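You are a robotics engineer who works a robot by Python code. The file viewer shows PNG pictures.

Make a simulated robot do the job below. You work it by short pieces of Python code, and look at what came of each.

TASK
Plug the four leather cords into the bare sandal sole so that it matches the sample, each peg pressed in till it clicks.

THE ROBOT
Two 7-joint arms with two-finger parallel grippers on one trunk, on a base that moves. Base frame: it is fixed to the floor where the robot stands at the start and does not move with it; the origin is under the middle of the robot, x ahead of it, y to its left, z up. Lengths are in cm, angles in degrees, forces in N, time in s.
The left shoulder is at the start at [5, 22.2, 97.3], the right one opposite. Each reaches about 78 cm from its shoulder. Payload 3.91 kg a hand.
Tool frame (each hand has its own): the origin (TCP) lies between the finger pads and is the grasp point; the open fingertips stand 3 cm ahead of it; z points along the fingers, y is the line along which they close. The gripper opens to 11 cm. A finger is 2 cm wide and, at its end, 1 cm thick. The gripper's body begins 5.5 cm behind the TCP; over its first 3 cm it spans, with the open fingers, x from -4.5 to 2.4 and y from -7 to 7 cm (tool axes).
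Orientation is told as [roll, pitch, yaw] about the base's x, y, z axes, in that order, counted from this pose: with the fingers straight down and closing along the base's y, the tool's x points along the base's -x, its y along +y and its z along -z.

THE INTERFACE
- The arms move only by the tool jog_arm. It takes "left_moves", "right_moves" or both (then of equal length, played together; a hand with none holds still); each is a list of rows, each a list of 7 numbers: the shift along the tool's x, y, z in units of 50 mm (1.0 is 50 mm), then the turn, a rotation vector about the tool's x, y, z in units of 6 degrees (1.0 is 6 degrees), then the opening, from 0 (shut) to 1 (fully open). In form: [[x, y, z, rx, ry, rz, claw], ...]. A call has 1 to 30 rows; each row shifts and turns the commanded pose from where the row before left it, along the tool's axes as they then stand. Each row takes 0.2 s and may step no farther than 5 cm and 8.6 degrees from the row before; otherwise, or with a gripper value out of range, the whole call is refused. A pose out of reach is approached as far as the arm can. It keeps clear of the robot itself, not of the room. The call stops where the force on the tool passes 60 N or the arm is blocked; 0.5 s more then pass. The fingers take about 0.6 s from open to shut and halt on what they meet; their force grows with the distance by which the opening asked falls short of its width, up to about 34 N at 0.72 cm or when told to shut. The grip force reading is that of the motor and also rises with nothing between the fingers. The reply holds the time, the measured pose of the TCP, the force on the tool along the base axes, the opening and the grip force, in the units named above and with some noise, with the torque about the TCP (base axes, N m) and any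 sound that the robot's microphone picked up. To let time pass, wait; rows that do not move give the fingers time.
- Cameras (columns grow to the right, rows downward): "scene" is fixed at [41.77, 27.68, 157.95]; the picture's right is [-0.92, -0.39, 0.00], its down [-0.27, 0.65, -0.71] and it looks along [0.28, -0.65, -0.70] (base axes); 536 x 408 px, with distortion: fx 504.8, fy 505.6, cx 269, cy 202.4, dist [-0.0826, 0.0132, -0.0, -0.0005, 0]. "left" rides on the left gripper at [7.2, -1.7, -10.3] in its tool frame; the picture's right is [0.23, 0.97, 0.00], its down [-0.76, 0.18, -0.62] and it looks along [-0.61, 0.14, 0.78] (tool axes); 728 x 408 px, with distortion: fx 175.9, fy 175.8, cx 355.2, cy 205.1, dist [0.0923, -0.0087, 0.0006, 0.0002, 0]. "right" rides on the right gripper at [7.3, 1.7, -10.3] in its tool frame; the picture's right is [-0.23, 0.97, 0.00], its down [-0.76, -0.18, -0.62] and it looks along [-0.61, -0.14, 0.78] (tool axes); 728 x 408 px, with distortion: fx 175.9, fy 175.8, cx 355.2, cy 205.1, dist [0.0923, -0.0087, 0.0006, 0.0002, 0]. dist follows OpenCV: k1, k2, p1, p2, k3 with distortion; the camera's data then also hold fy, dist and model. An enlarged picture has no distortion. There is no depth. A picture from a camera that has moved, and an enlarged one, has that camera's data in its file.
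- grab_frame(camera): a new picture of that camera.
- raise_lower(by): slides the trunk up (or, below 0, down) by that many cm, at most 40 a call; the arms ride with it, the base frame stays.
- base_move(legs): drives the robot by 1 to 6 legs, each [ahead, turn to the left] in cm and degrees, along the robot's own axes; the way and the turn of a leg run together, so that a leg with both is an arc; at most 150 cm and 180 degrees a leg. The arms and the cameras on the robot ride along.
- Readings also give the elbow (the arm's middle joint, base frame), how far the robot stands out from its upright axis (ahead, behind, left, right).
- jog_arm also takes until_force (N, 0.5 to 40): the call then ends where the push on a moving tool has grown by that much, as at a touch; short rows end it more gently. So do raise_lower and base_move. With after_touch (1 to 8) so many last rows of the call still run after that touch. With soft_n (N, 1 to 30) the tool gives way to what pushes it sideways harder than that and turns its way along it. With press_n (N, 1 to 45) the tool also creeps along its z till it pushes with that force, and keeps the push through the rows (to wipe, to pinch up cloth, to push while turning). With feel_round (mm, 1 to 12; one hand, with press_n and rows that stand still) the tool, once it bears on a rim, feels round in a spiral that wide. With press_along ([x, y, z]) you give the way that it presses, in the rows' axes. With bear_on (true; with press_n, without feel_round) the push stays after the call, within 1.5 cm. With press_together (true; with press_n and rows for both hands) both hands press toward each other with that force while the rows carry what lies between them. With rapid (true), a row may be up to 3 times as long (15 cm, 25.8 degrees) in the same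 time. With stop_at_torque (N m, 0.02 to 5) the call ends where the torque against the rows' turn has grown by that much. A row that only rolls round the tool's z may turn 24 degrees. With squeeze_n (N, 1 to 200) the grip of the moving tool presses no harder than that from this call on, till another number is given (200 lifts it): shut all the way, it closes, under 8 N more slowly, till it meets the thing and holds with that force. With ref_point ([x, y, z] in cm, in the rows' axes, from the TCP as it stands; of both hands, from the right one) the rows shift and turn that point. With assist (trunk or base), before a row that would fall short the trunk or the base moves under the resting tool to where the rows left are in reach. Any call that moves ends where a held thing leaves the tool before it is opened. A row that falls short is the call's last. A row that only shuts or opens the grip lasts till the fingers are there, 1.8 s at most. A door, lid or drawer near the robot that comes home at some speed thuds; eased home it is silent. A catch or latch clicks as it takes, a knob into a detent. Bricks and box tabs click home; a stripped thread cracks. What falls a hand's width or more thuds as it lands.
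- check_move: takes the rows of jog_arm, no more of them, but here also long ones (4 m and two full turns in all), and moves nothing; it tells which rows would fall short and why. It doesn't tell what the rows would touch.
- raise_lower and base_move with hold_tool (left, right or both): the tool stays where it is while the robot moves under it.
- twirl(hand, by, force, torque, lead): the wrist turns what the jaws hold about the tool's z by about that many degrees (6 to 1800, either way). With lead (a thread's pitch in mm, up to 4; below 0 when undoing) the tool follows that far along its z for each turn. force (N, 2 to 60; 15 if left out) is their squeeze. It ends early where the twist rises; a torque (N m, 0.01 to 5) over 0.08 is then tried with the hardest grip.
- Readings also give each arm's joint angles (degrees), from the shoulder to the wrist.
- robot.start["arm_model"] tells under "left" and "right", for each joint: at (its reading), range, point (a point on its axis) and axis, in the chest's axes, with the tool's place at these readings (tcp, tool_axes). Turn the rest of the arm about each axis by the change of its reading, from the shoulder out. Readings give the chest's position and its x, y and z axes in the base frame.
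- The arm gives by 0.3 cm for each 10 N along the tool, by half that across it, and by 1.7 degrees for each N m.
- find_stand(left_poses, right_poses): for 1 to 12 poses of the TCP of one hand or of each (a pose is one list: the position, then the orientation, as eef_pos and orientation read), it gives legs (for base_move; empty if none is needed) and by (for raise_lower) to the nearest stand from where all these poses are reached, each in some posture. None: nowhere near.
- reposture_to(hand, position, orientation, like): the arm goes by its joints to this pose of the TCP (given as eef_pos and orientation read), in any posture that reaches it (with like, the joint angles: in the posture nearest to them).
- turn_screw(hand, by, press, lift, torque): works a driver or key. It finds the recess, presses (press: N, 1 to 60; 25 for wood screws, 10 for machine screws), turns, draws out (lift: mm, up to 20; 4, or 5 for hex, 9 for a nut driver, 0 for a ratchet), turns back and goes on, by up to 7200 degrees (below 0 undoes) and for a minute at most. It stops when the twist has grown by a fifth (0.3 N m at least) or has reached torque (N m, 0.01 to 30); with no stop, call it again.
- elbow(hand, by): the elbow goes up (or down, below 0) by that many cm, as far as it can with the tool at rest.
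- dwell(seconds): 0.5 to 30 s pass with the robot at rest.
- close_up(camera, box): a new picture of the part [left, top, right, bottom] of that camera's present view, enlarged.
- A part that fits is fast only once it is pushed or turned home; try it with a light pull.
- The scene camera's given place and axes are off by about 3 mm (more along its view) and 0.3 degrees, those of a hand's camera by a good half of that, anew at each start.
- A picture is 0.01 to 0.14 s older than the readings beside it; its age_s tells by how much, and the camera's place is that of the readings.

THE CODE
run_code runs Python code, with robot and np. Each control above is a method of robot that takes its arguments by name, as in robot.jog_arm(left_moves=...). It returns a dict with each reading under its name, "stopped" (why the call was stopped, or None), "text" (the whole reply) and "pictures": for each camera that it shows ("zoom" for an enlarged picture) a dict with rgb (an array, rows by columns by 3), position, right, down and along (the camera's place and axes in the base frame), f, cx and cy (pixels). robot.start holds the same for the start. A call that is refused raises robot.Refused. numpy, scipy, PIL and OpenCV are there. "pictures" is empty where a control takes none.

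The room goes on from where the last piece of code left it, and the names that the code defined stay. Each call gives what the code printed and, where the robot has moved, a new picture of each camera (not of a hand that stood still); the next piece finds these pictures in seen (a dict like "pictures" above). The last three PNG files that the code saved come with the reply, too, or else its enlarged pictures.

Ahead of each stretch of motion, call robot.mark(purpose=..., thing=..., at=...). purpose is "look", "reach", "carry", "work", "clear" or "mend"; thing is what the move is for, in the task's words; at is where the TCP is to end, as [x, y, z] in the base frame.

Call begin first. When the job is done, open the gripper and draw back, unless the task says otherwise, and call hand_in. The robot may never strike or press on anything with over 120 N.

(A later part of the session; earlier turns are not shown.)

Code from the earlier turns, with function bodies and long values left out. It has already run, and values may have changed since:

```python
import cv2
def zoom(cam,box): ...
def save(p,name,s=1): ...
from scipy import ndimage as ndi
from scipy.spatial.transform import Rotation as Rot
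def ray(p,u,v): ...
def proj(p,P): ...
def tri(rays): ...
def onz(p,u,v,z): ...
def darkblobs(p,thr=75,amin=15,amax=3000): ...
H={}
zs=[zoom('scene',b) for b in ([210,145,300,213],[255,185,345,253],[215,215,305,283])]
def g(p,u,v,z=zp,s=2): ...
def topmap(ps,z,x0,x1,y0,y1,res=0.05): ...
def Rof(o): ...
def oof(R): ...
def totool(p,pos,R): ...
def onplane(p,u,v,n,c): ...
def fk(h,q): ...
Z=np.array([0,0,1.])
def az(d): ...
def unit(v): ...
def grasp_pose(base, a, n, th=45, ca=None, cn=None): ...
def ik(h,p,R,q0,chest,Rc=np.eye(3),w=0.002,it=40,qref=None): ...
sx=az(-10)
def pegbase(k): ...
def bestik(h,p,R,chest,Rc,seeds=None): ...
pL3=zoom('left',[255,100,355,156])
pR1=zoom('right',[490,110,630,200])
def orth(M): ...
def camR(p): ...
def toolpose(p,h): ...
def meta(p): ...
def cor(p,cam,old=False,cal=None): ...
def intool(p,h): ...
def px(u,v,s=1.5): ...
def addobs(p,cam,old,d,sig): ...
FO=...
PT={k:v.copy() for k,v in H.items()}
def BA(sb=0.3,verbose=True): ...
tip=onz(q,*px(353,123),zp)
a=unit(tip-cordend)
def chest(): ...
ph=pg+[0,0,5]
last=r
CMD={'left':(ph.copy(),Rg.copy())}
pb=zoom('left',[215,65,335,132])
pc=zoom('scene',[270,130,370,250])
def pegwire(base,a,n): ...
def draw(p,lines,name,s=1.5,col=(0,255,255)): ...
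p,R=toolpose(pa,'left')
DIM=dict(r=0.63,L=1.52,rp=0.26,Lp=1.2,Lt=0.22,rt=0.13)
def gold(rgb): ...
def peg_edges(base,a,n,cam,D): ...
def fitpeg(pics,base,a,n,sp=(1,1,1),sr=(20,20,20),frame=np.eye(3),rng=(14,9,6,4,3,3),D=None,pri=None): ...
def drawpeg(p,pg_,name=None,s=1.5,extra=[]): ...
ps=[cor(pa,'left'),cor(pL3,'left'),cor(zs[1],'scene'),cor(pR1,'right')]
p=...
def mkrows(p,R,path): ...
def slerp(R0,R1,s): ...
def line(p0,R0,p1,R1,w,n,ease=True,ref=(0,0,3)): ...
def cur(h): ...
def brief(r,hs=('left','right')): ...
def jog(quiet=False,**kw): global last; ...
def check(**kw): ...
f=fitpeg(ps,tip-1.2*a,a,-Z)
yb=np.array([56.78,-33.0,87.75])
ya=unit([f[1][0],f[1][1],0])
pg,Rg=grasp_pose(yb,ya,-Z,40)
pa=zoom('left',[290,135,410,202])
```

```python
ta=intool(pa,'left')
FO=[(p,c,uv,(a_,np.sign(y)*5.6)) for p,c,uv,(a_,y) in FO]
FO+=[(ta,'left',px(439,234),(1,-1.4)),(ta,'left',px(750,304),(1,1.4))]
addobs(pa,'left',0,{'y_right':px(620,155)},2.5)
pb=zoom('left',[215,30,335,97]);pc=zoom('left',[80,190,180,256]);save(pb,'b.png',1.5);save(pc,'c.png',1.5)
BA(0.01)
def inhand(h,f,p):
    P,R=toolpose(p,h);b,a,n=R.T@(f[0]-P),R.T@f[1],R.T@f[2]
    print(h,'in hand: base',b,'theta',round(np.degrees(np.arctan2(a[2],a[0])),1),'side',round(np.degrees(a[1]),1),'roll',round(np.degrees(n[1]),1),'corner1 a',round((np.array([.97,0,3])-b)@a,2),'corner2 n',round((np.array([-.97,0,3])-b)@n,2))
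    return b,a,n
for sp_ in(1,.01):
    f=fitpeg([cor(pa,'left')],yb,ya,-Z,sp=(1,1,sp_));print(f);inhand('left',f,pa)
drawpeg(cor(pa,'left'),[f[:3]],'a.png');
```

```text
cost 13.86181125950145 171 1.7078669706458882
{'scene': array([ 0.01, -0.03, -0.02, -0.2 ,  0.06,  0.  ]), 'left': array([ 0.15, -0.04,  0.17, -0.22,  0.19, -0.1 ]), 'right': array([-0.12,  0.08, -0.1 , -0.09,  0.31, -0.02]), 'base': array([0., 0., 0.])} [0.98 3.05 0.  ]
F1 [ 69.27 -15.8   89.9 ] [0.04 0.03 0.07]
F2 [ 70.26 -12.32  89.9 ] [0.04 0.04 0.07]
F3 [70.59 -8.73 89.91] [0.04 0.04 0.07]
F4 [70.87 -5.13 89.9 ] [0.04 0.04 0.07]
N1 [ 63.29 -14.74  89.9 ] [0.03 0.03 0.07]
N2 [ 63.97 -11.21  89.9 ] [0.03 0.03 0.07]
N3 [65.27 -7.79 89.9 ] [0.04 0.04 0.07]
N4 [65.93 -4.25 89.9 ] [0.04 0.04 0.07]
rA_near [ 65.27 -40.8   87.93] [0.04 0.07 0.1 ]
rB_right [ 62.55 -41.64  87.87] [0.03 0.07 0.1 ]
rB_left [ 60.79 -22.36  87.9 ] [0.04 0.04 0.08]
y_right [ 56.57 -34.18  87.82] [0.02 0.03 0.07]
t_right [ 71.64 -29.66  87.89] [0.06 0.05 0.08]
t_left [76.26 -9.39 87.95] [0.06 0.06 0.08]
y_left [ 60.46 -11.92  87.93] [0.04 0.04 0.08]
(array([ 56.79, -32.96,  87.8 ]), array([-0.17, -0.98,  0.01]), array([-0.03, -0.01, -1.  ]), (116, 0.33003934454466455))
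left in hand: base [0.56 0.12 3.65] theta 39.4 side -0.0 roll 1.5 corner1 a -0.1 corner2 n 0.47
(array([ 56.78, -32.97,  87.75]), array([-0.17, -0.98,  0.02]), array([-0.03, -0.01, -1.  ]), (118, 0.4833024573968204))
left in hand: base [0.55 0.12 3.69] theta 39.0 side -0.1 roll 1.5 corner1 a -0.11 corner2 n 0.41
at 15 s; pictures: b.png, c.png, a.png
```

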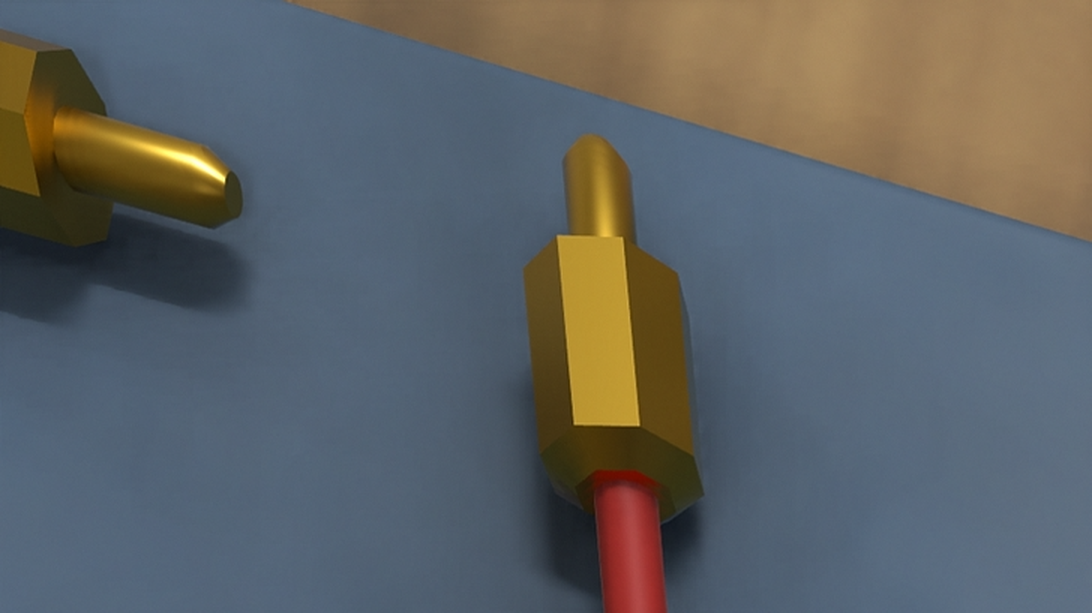

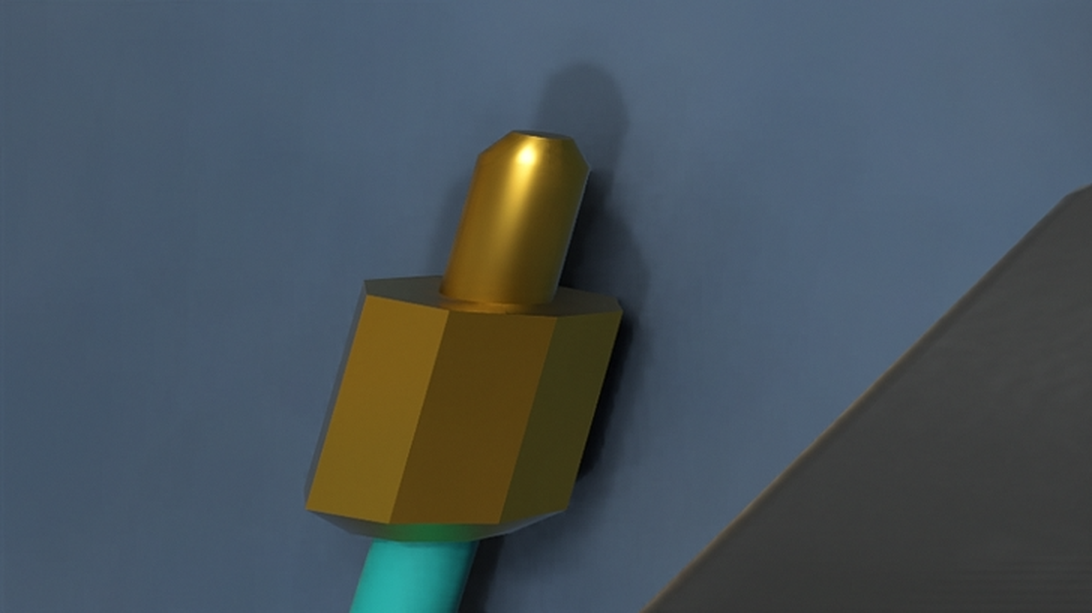

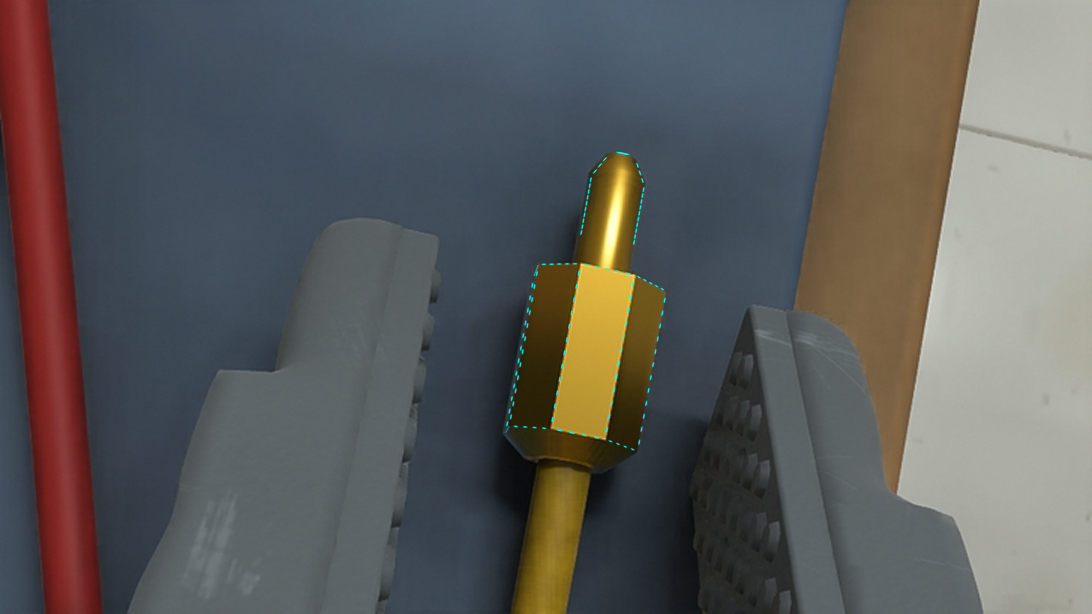

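```python
DIM.update(rp=0.26,Lt=0.2,rt=0.15)
p0,R0_=CMD['left'];p1=p0+0.1*R0_[:,1]-0.06*ya
robot.mark(purpose='reach',thing='the yellow cord\'s peg',at=p1.tolist())
r=jog(left=[(p1,R0_,1.9),(p1,R0_,1.3),(p1,R0_,0)])
pa=zoom('left',[290,135,410,202]);f=fitpeg([cor(pa,'left')],f[0]+[0,0,.05],ya,-Z);print(f);IH={'left':inhand('left',f,pa)};drawpeg(cor(pa,'left'),[f[:3]],'a.png')
if 0.8<r['left_gripper_width']<1.3:
    p2=p1+[0,0,12]-3*ya
    robot.mark(purpose='carry',thing='the yellow cord',at=p2.tolist())
    r=jog(left=line(p1,R0_,p2,R0_,0,7))
    pr_=zoom('right',[470,10,728,200]);save(pr_,'b.png',1.5)
    pa=zoom('left',[290,135,410,202]);save(pa,'c.png',1.5)
```

```text
t: 15.8
left_mean force: [0.12, 0.32, 0.12]
right_mean force: [-0.19, 0.21, 0.08]
left joints allow a turn about the tool's z of: [340.0, -30.0]
left [57.28, -30.2, 90.18] [0.3, 40.1, 80.2] [0.2, -0.6, -0.7] [0.0, 0.02, 0.03] 1.1 34.1 [35.1, 7.5, -45.8, 93.0, 52.0, -76.9, 149.9] [48.39, 6.66, 95.88]
 err [ 0.16 -0.14 -0.07] [-0.03  0.24  0.16]
(array([ 56.88, -33.02,  87.84]), array([-0.17, -0.98, -0.01]), array([-0.  ,  0.01, -1.  ]), (82, 0.09639744314887921))
left in hand: base [ 0.61 -0.02  3.58] theta 40.6 side 0.0 roll -0.0 corner1 a -0.11 corner2 n 0.59
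STOPPED stopped in row 5 (left hand): the held thing left the tool; the commanded pose is now the measured one
t: 17.1
left joints allow a turn about the tool's z of: [340.0, -30.0]
stopped in row 5 (left hand): the held thing left the tool; the commanded pose is now the measured one
left [57.59, -28.04, 98.08] [0.2, 40.1, 80.2] [0.2, 0.7, 1.0] [0.02, 0.03, 0.0] 0.0 23.7 [40.6, 8.8, -40.9, 101.9, 56.4, -88.0, 156.8] [50.51, 7.05, 97.8]
 err [-0.15 -0.87 -4.11] [0.04 0.13 0.24]
at 17 s; pictures: scene, left, a.png, b.png, c.png
```

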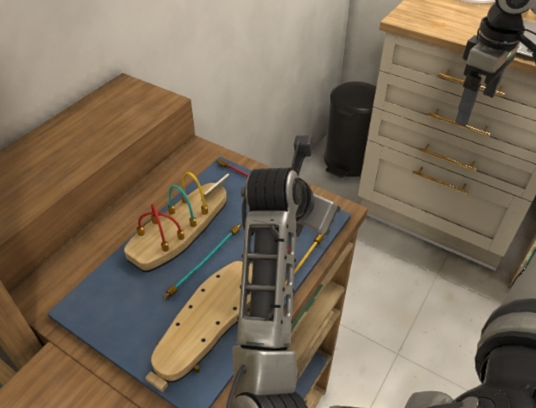

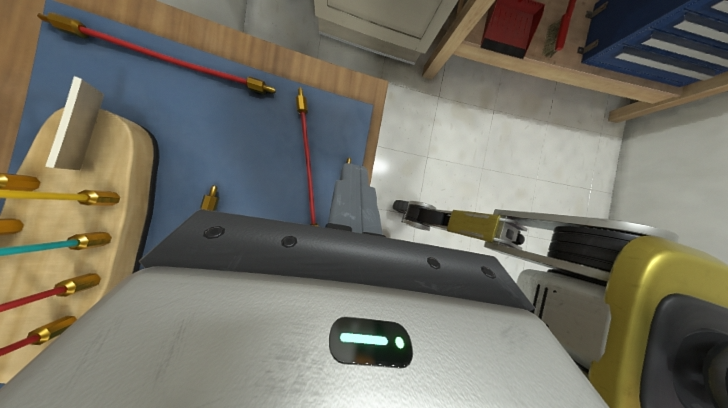

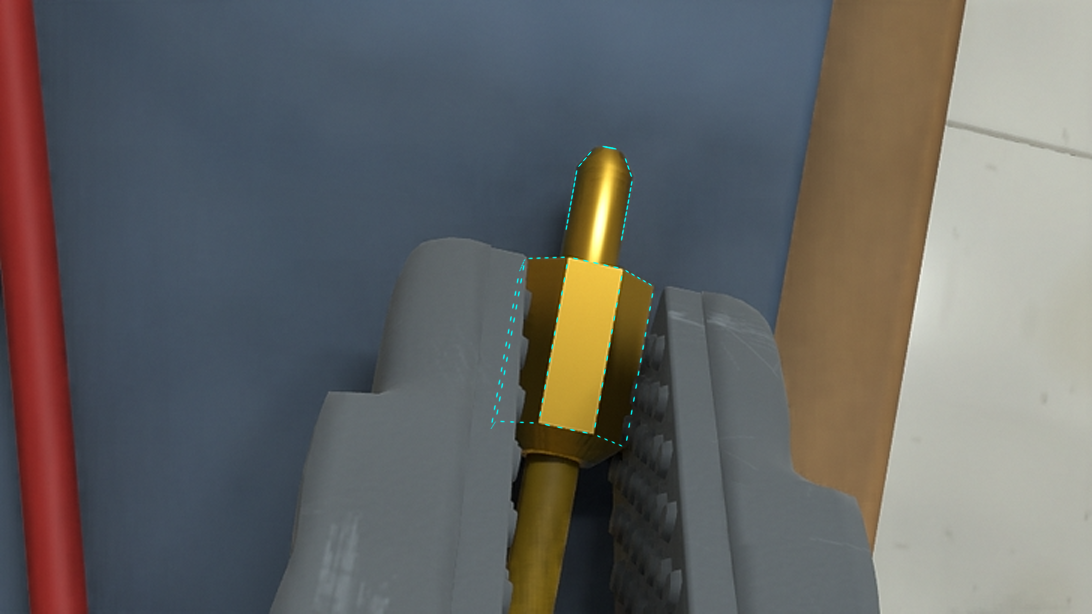

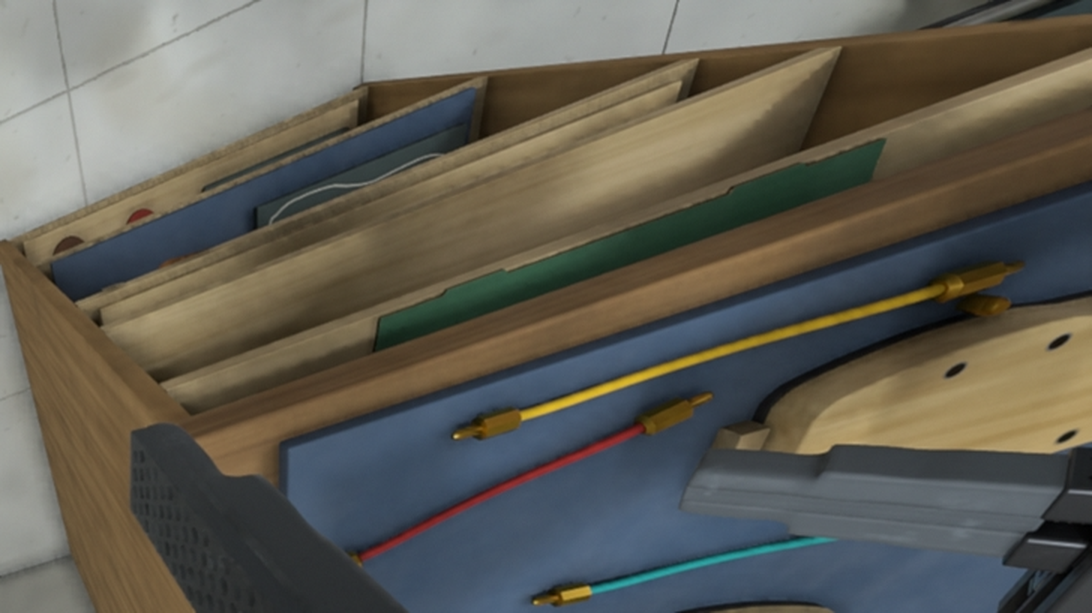

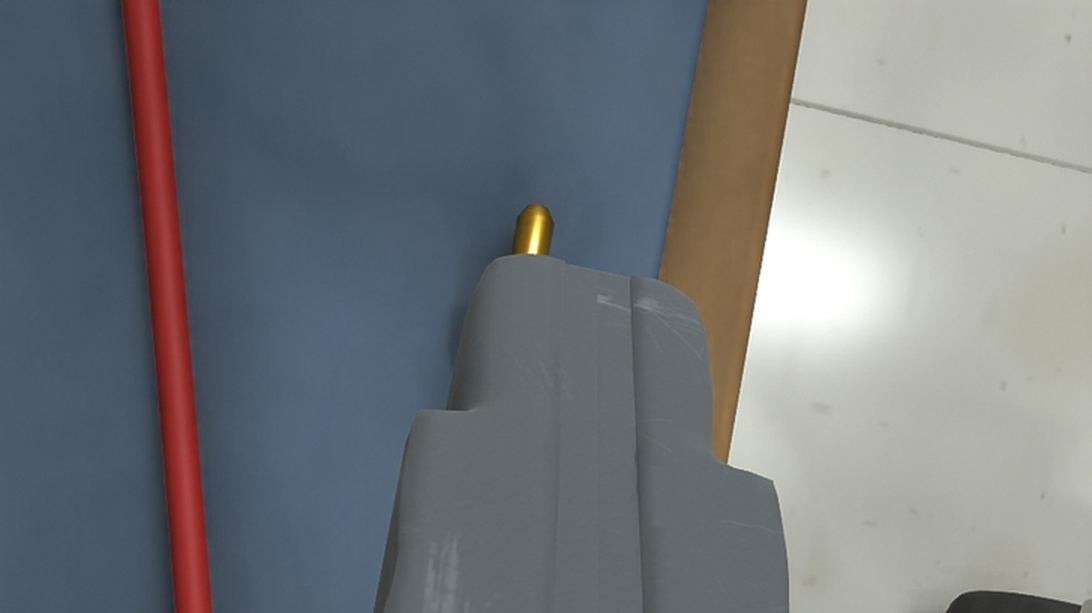

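```python
pr_=zoom('right',[505,120,575,165]);ps_=zoom('scene',[285,210,355,263])
f=fitpeg([cor(pr_,'right'),cor(pa,'left'),cor(ps_,'scene')],np.array([56.85,-33.05,87.82]),ya,-Z,rng=(20,14,9,6,4,3));print(f)
drawpeg(cor(pr_,'right'),[f[:3]],'a.png');drawpeg(cor(ps_,'scene'),[f[:3]],'b.png')
pf=zoom('right',[570,120,728,230])
P,R=cur('left');L=[]
for y in(-1,0,1):
    L+=[(P+R@[.97,y,0],P+R@[.97,y,3]),(P+R@[-.97,y,0],P+R@[-.97,y,3]),(P+R@[.97,y,3],P+R@[-.97,y,3])]
draw(cor(pf,'right'),L,'c.png');print(P,CMD['left'][0])
```

```text
(array([ 56.91, -32.94,  87.7 ]), array([-0.17, -0.97,  0.18]), array([ 0.14, -0.21, -0.97]), (119, 0.8573704481180605))
[ 57.56 -28.06  98.14] [ 57.56 -28.06  98.14]
at 17 s; pictures: a.png, b.png, c.png
```

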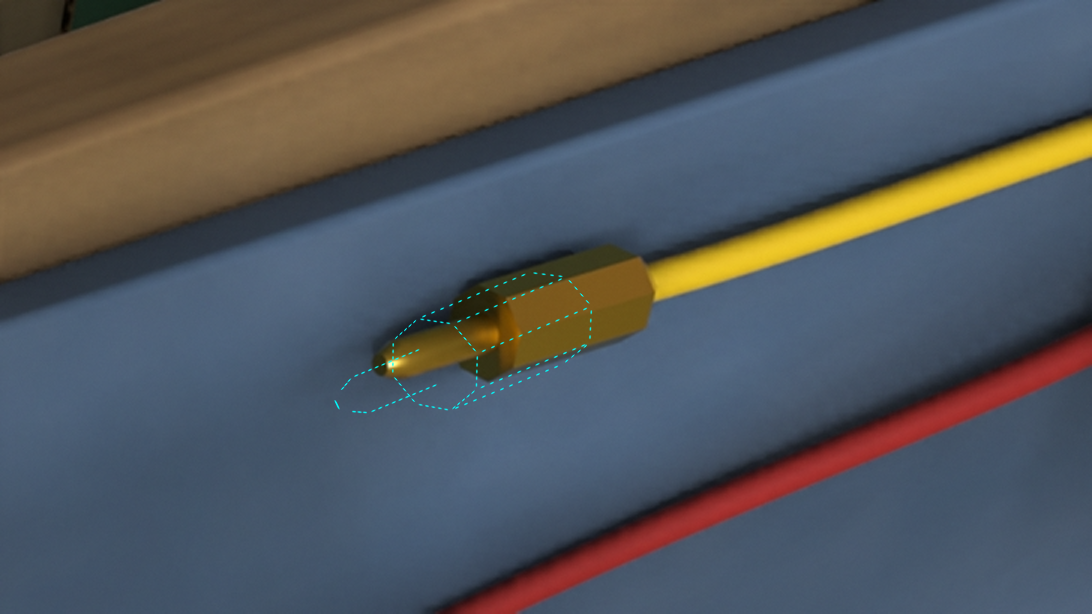

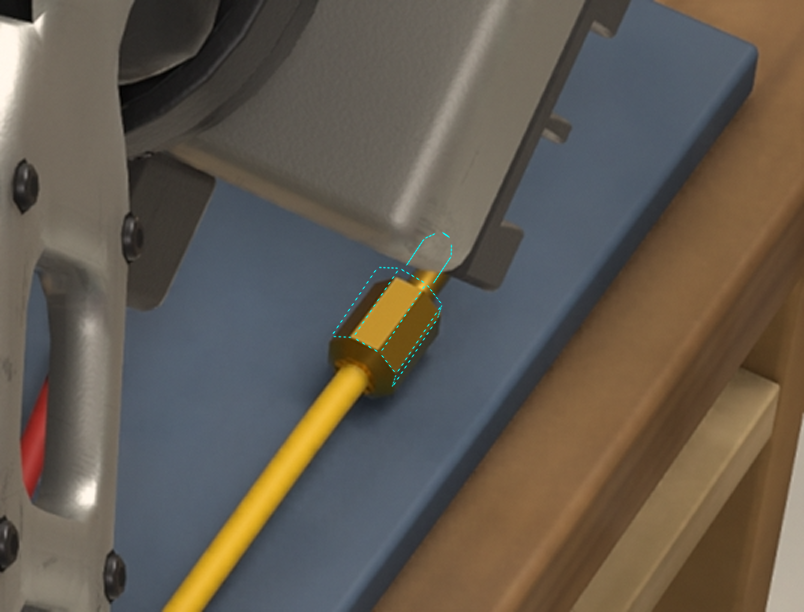

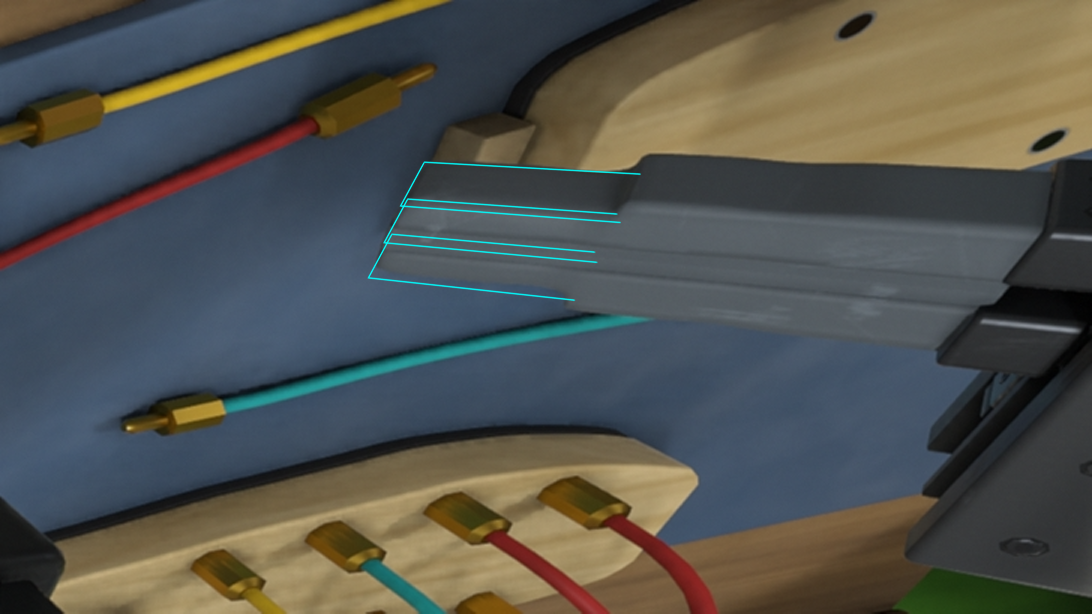

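```python
FO=[(p,c,uv,(a_,y-np.sign(y)*0.02)) for p,c,uv,(a_,y) in FO]
addobs(pb,'left',0,{'rA_near':px(233,195),'rB_right':px(590,137)},3)
addobs(pc,'left',0,{'t_right':px(543,134)},3)
BA(0.01)
T,_=tri([ray(cor(pr_,'right'),*px(380,363)),ray(cor(pa,'left'),*px(535,205))]);print(T,_)
f=fitpeg([cor(pr_,'right'),cor(pa,'left'),cor(ps_,'scene')],T-1.2*ya,ya,-Z);print(f);yf=f
ch,Rc=chest()
def grasp2(base,a,n,th,m=0.08,dn=0.58):
    c,s=np.cos(np.radians(th)),np.sin(np.radians(th));return grasp_pose(base,a,n,th,ca=-m-0.98*c,cn=dn-0.98*s)
def flip(p,R): return p,R@np.diag([-1.,-1,1])
for th in(10,20):
    TP={}
    for k in ['y_right','t_right','rB_right','rB_left']:
        a=pegbase(k)[1];TP['L '+k]=grasp2(PT[k]-1.2*a,a,-Z,th)
    for k in ['N1','N4']:
        TP[k]=grasp2(H[k],-Z,sx,th);TP[k+' air']=grasp2(H[k]+[0,0,11],-Z,sx,th);TP[k+' flip']=flip(*TP[k])
    for k,(p,R) in TP.items():
        m,q,el=bestik('left',p,R,ch,Rc);print(th,f'{k:12s}',np.round(q),round(m),np.round(el))
```

```text
cost 16.72612720811405 177 1.6768805670188018
{'scene': array([-0.  , -0.03,  0.01, -0.22,  0.07, -0.01]), 'left': array([ 0.15, -0.04,  0.18, -0.21,  0.18, -0.1 ]), 'right': array([-0.12,  0.08, -0.09, -0.07,  0.3 , -0.02]), 'base': array([0., 0., 0.])} [0.98 3.06 0.02]
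F1 [ 69.27 -15.8   89.88] [0.03 0.03 0.07]
F2 [ 70.26 -12.32  89.88] [0.04 0.04 0.07]
F3 [70.59 -8.73 89.88] [0.04 0.04 0.07]
F4 [70.86 -5.13 89.88] [0.04 0.04 0.07]
N1 [ 63.29 -14.74  89.88] [0.03 0.03 0.07]
N2 [ 63.97 -11.21  89.88] [0.03 0.03 0.07]
N3 [65.27 -7.79 89.88] [0.04 0.04 0.07]
N4 [65.93 -4.25 89.88] [0.04 0.04 0.07]
rA_near [ 65.29 -40.81  87.89] [0.04 0.07 0.1 ]
rB_right [ 62.57 -41.67  87.84] [0.03 0.06 0.09]
rB_left [ 60.78 -22.36  87.88] [0.04 0.04 0.08]
y_right [ 56.57 -34.19  87.8 ] [0.02 0.03 0.07]
t_right [ 71.6  -29.65  87.84] [0.05 0.04 0.08]
t_left [76.26 -9.39 87.92] [0.06 0.05 0.08]
y_left [ 60.46 -11.92  87.91] [0.04 0.04 0.08]
[ 56.57 -33.63  87.7 ] [0.09714812921492312, 0.0971481292149206]
(array([ 56.8 , -32.37,  87.69]), array([-0.15, -0.98, -0.13]), array([-0.02,  0.13, -0.99]), (149, 0.7322990609600634))
10 L y_right    [  48.   -6.  -53.   77.   40. -101.  157.] 14 [ 50.  -2. 101.]
10 L t_right    [ 66.  -1. -59.  47.  59. -87. 135.] 22 [ 56.  -0. 108.]
10 L rB_right   [ 65. -21. -59.  39.  47. -84. 164.] 2 [ 50.  -9. 109.]
10 L rB_left    [  69.    1.  -79.   69.   66. -102.   -1.] 13 [ 56.   0. 109.]
10 N1           [  6.  20. -58. 116. -60. -73.  75.] 28 [37. 17. 91.]
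10 N1 air       [ -5.  -2. -40. 131. -56. -63.  38.] 13 [28.  8. 90.]
10 N1 flip      [ 24.  27. -77. 116. -50. -88. -94.] 27 [45. 18. 94.]
10 N4           [ -3.  39. -46. 125. -54. -64.  82.] 19 [36. 27. 95.]
10 N4 air       [-16.   1. -16. 142. -31. -51.  22.] 2 [24. 12. 90.]
10 N4 flip      [ 10.  46. -61. 125. -51. -74. -90.] 19 [41. 28. 98.]
20 L y_right    [ 44.  -1. -51.  85.  43. -94. 156.] 16 [50.  1. 99.]
20 L t_right    [ 63.   5. -57.  54.  65. -82. 133.] 28 [ 56.   3. 107.]
20 L rB_right   [ 56. -14. -52.  56.  41. -82. 165.] 7 [ 51.  -6. 104.]
20 L rB_left    [  70.   -8.  -81.   56.   66. -108.   -5.] 7 [ 55.  -4. 110.]
20 N1           [ -4.   9. -43. 121. -51. -66.  54.] 23 [31. 13. 90.]
20 N1 air       [ -0.  -6. -39. 134. -47. -77.  28.] 10 [30.  6. 90.]
20 N1 flip      [ 33.  28. -81. 121. -33. -95. -95.] 20 [49. 17. 97.]
20 N4           [ -6.  34. -36. 130. -38. -65.  65.] 14 [34. 25. 94.]
20 N4 air       [ 27.  49. -55. 144. -16. -92.  71.] -8 [ 47.  27. 101.]
20 N4 flip      [ 17.  49. -64. 130. -34. -79. -95.] 14 [43. 28. 99.]
at 17 s; pictures: none, as the robot has not moved
```

```python
T=onz(cor(pa,'left'),*px(535,205),87.82);yb=T-1.2*ya
TH=12
pg,Rg=grasp2(yb,ya,-Z,TH,m=0.12)
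robot.mark(purpose='mend',thing='the yellow cord\'s peg',at=pg.tolist())
r=jog(left=line(*CMD['left'],pg+[0,0,0.5],Rg,2.6,8))
BOX={'left':[300,130,420,197],'right':[290,130,410,197]}
pa=zoom('left',BOX['left']);f=fitpeg([cor(pa,'left')],yb,ya,-Z,rng=(20,14,9,6,4,3,3));print(f);inhand('left',f,pa);drawpeg(cor(pa,'left'),[f[:3]],'a.png');
```

```text
t: 19.1
left joints allow a turn about the tool's z of: [340.0, -30.0]
left [57.12, -30.81, 90.95] [-0.1, 12.3, 80.0] [0.0, -0.1, -0.2] [-0.01, 0.03, 0.01] 2.59 0.0 [49.7, -2.7, -56.0, 80.9, 45.2, -98.6, 160.5] [51.28, 0.02, 100.6]
 err [-0.02 -0.02  0.  ] [-0.26  0.1   0.16]
(array([ 56.81, -32.41,  87.5 ]), array([-0.18, -0.96, -0.21]), array([ 0.  ,  0.21, -0.98]), (129, 0.5098821630840341))
left in hand: base [0.87 0.05 3.65] theta 24.3 side 0.9 roll 2.0 corner1 a -0.18 corner2 n 0.17
at 19 s; pictures: scene, left, a.png
```

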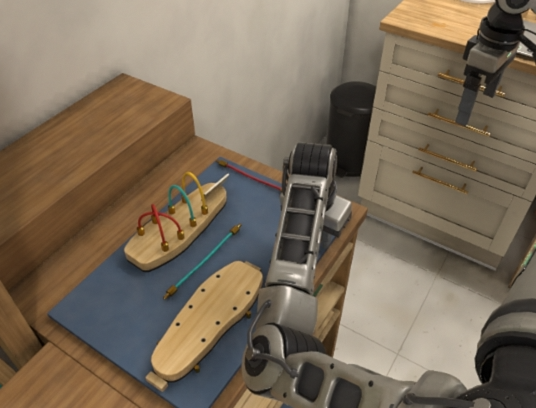

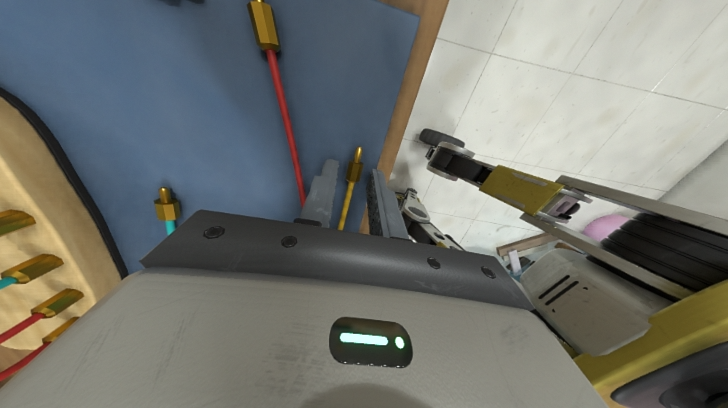

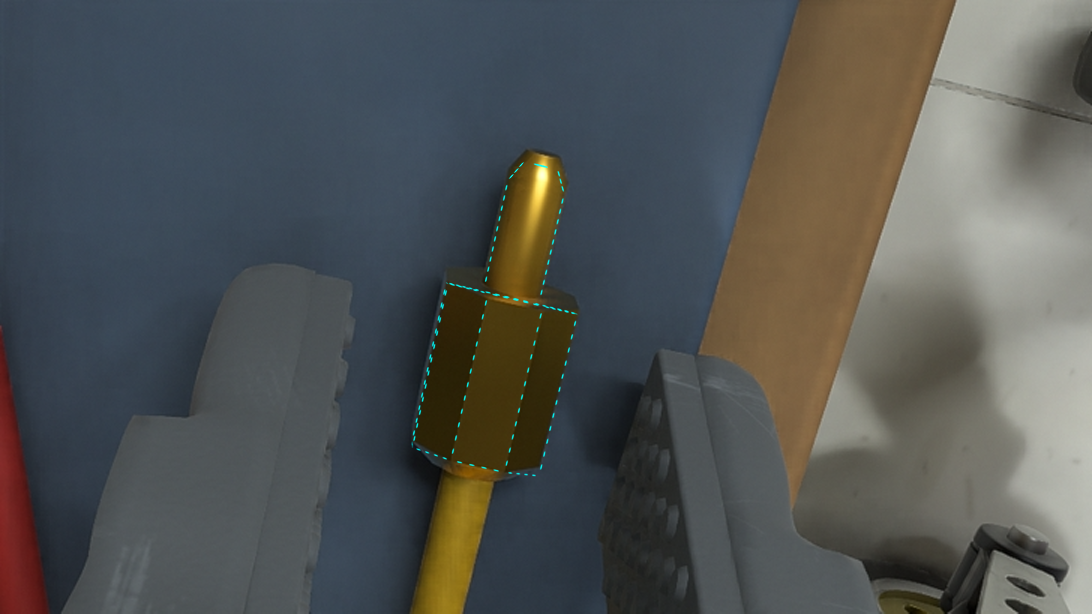

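```python
def score(pics,base,a,n):
    tot=0;N=0
    for p in pics:
        g=ndi.gaussian_filter(p['rgb'].astype(float),(.8,.8,0));gm=ndi.binary_dilation(ndi.binary_opening(gold(g)),iterations=3)
        P,T=peg_edges(base,a,n,p['position'],DIM);u=proj(p,P);t=proj(p,P+.01*T)-u;t/=np.linalg.norm(t,axis=1)[:,None];nn=np.c_[-t[:,1],t[:,0]]
        I=lambda U:np.stack([ndi.map_coordinates(g[...,c],[U[:,1],U[:,0]],order=1,mode='nearest') for c in range(3)],-1)
        G=lambda o:np.linalg.norm(I(u+(o+.8)*nn)-I(u+(o-.8)*nn),axis=1)
        g0=G(0);g1=np.maximum(G(1.5),G(-1.5))
        tot+=(np.clip((g0-g1)/(g0+4),0,1)*ndi.map_coordinates(gm.astype(float),[u[:,1],u[:,0]],order=0)).sum();N+=len(P)
    return tot/N
def mfit(pics,base,a,n,N=6,dp=0.1,dr=4,**kw):
    rs=np.random.RandomState(0);best=None
    for i in range(N):
        b_,a_,n_=(base,a,n) if best is None or i<N//2 else best[1][:3]
        Rm=Rot.from_rotvec(np.radians(rs.randn(3)*dr*(i>0))).as_matrix()
        try: f=fitpeg(pics,b_+rs.randn(3)*dp*(i>0),Rm@a_,Rm@n_,**kw)
        except Exception as e: continue
        s=score(pics,*f[:3])
        if best is None or s>best[0]: best=(s,f)
    return best[1]+(round(best[0],3),)
f=fitpeg([cor(pa,'left')],yb,ya,-Z,sp=(1,1,.01),sr=(.1,.1,20),rng=(9,6,4,3,3));print(f,score([cor(pa,'left')],*f[:3]));inhand('left',f,pa)
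f2=mfit([cor(pa,'left')],*f[:3],rng=(6,4,3,3),dp=.03,dr=1);print(f2)
yb=f[0];ya=unit([f[1][0],f[1][1],0]);pg,Rg=grasp2(yb,ya,-Z,TH,m=0.12);print(pg,CMD['left'][0],cur('left')[0])
def adj(h,p,R):
    # commanded pose that brings the measured pose to (p,R)
    pm,Rm=cur(h);pc,Rc_=CMD[h];R2=R@Rm.T@Rc_
    return p+3*R[:,2]+(pc+3*Rc_[:,2]-pm-3*Rm[:,2])-3*R2[:,2],R2
p1,R1=adj('left',pg,Rg)
robot.mark(purpose='mend',thing='the yellow cord\'s peg',at=pg.tolist())
r=jog(left=[(p1+[0,0,d],R1,2.6) for d in(0.25,0.1,0.02,-0.04)],until_force=3)
pa=zoom('left',BOX['left']);f=mfit([cor(pa,'left')],yb,ya,-Z,rng=(9,6,4,3,3),dp=.03,dr=1);print(f);inhand('left',f,pa);drawpeg(cor(pa,'left'),[f[:3]],'a.png');
save(zoom('right',[505,120,575,165]),'b.png',1.5)
```

```text
(array([ 56.83, -32.57,  87.82]), array([-0.17, -0.98,  0.  ]), array([-0., -0., -1.]), (106, 0.23806307918976477)) 0.24158074262092832
left in hand: base [1.09 0.   3.37] theta 12.3 side 0.1 roll -0.0 corner1 a -0.2 corner2 n 0.08
(array([ 56.81, -32.52,  87.67]), array([-0.17, -0.99, -0.02]), array([-0.03,  0.02, -1.  ]), (121, 0.35229904298884773), np.float64(0.199))
[ 57.12 -30.9   90.38] [ 57.16 -30.81  90.88] [ 57.14 -30.82  90.88]
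t: 20.1
left joints allow a turn about the tool's z of: [340.0, -30.0]
left [57.26, -31.05, 90.38] [0.1, 11.7, 80.0] [0.0, -0.8, -0.1] [0.01, 0.03, 0.0] 2.59 0.1 [49.6, -3.1, -56.3, 79.7, 45.0, -98.2, 160.2] [51.31, -0.18, 101.11]
 err [ 0.02 -0.09  0.04] [-0.12  0.31  0.19]
(array([ 56.88, -32.54,  87.68]), array([-0.17, -0.99, -0.01]), array([-0.02,  0.01, -1.  ]), (121, 0.3303469203149677), np.float64(0.216))
left in hand: base [1.   0.01 2.96] theta 12.4 side -0.2 roll 1.1 corner1 a -0.02 corner2 n 0.46
at 20 s; pictures: scene, left, a.png, b.png
```

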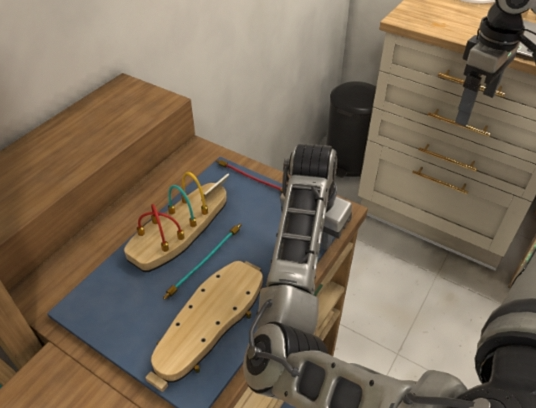

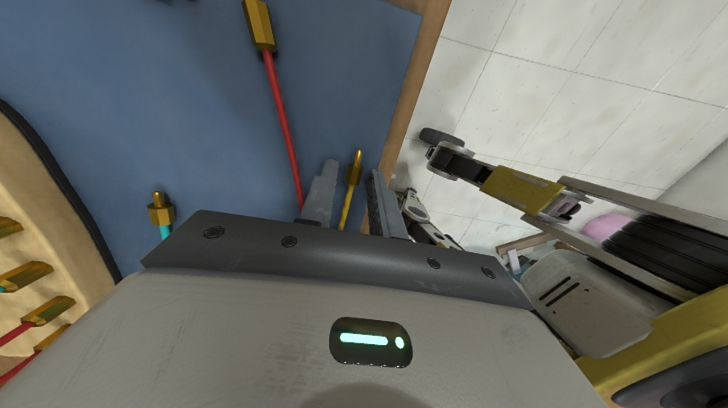

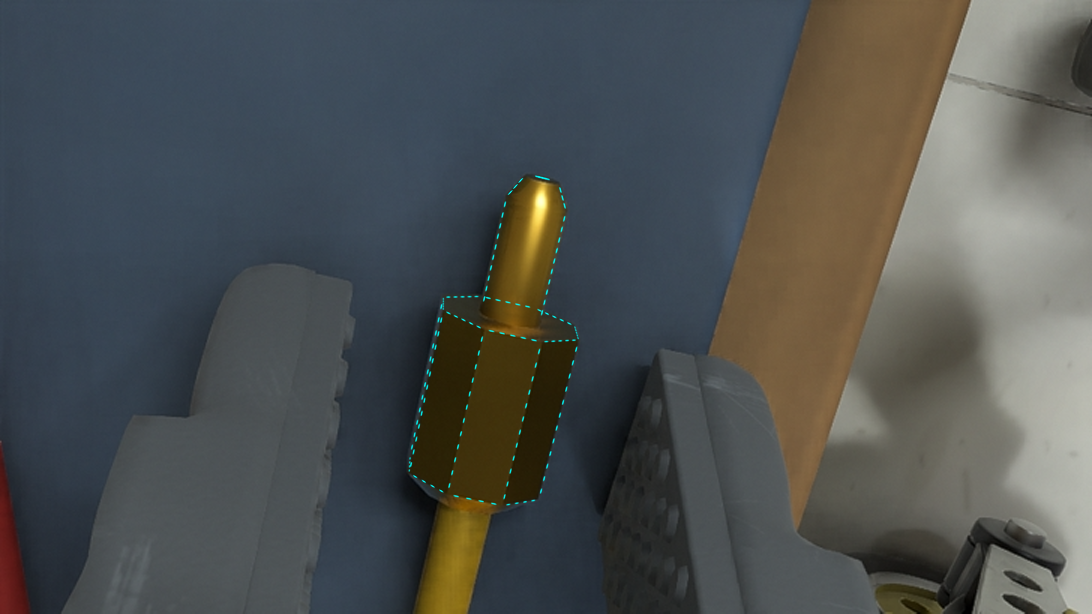

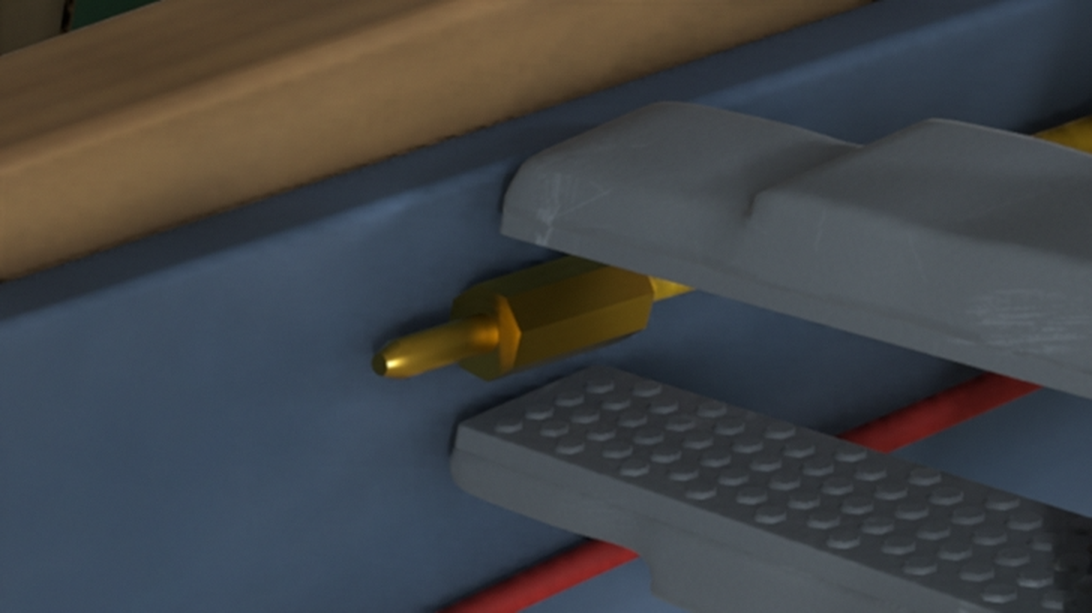

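```python
p0,R0_=CMD['left'];p1=p0-0.14*ya
r=jog(left=[(p1+[0,0,d],R0_,2.6) for d in(-0.03,-0.08,-0.13,-0.18,-0.18,-0.18)],until_force=3)
print(cur('left')[0])
p0,R0_=CMD['left']
r=jog(left=[(p0,R0_,1.8),(p0,R0_,1.3),(p0,R0_,0)])
pa=zoom('left',BOX['left']);pr_=zoom('right',[505,120,575,165]);f=mfit([cor(pa,'left')],*f[:3],rng=(9,6,4,3,3),dp=.05,dr=1);print(f);IH['left']=inhand('left',f,pa);drawpeg(cor(pa,'left'),[f[:3]],'a.png');
def held(h,name=None,**kw):
    p=zoom(h,BOX[h]);P,R=toolpose(p,h);b,a,n=IH[h]
    k=dict(rng=(9,6,4,3,3),dp=.05,dr=2);k.update(kw)
    f=mfit([cor(p,h)],P+R@b,R@a,R@n,**k);print(f[3:]);ih=inhand(h,f,p)
    if name: drawpeg(cor(p,h),[f[:3]],name)
    return ih
if 0.8<r['left_gripper_width']<1.3:
    p2=p0+[0,0,6]
    robot.mark(purpose='carry',thing='the yellow cord',at=p2.tolist())
    r=jog(left=line(p0,R0_,p2,R0_,0,7))
    ih=held('left','b.png');save(zoom('right',[490,30,728,200]),'c.png',1.5)
```

```text
STOPPED stopped in row 5 (left hand): the force on the tool changed by as much as was asked; the commanded pose now lies on the row's line, as far along as the tool got
t: 21.6
left joints allow a turn about the tool's z of: [340.0, -30.0]
stopped in row 5 (left hand): the force on the tool changed by as much as was asked; the commanded pose now lies on the row's line, as far along as the tool got
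left [57.17, -30.8, 90.3] [0.1, 11.7, 80.1] [0.4, 0.4, -0.2] [0.0, 0.0, 0.0] 2.59 0.0 [49.5, -2.9, -56.3, 79.9, 45.0, -98.2, 160.2] [51.3, -0.2, 101.09]
 err [ 0.01 -0.01  0.26] [-0.07  0.22  0.2 ]
[ 57.19 -30.76  90.42]
t: 22.8
left_mean force: [-0.08, -0.07, 0.11]
right_mean force: [-0.02, 0.13, 0.07]
left joints allow a turn about the tool's z of: [340.0, -30.0]
left [57.17, -30.8, 90.3] [0.1, 11.7, 80.1] [-0.2, 0.0, 0.1] [0.02, 0.0, 0.0] 1.09 33.4 [49.5, -2.9, -56.3, 79.9, 45.0, -98.2, 160.2] [51.3, -0.2, 101.09]
 err [-0. -0.  0.] [-0.    0.01 -0.  ]
(array([ 56.89, -32.4 ,  87.71]), array([-0.17, -0.98, -0.04]), array([-0.  ,  0.05, -1.  ]), (86, 0.26877384817326067), np.float64(0.128))
left in hand: base [1.08 0.   2.99] theta 14.4 side 0.0 roll 0.5 corner1 a -0.11 corner2 n 0.52
t: 24.7
left joints allow a turn about the tool's z of: [340.0, -20.0]
left [57.19, -30.91, 96.25] [0.2, 11.7, 80.1] [0.4, -0.6, -0.4] [0.0, 0.01, -0.01] 1.09 34.3 [54.1, -4.9, -52.3, 82.6, 47.6, -106.0, 162.6] [52.43, -1.18, 102.82]
 err [-0.11 -0.18 -0.13] [-0.    0.04  0.  ]
((83, 0.25064023803077795), np.float64(0.189))
left in hand: base [ 1.17 -0.02  2.85] theta 11.7 side -0.1 roll -0.6 corner1 a -0.17 corner2 n 0.58
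at 25 s; pictures: scene, left, a.png, b.png, c.png
```

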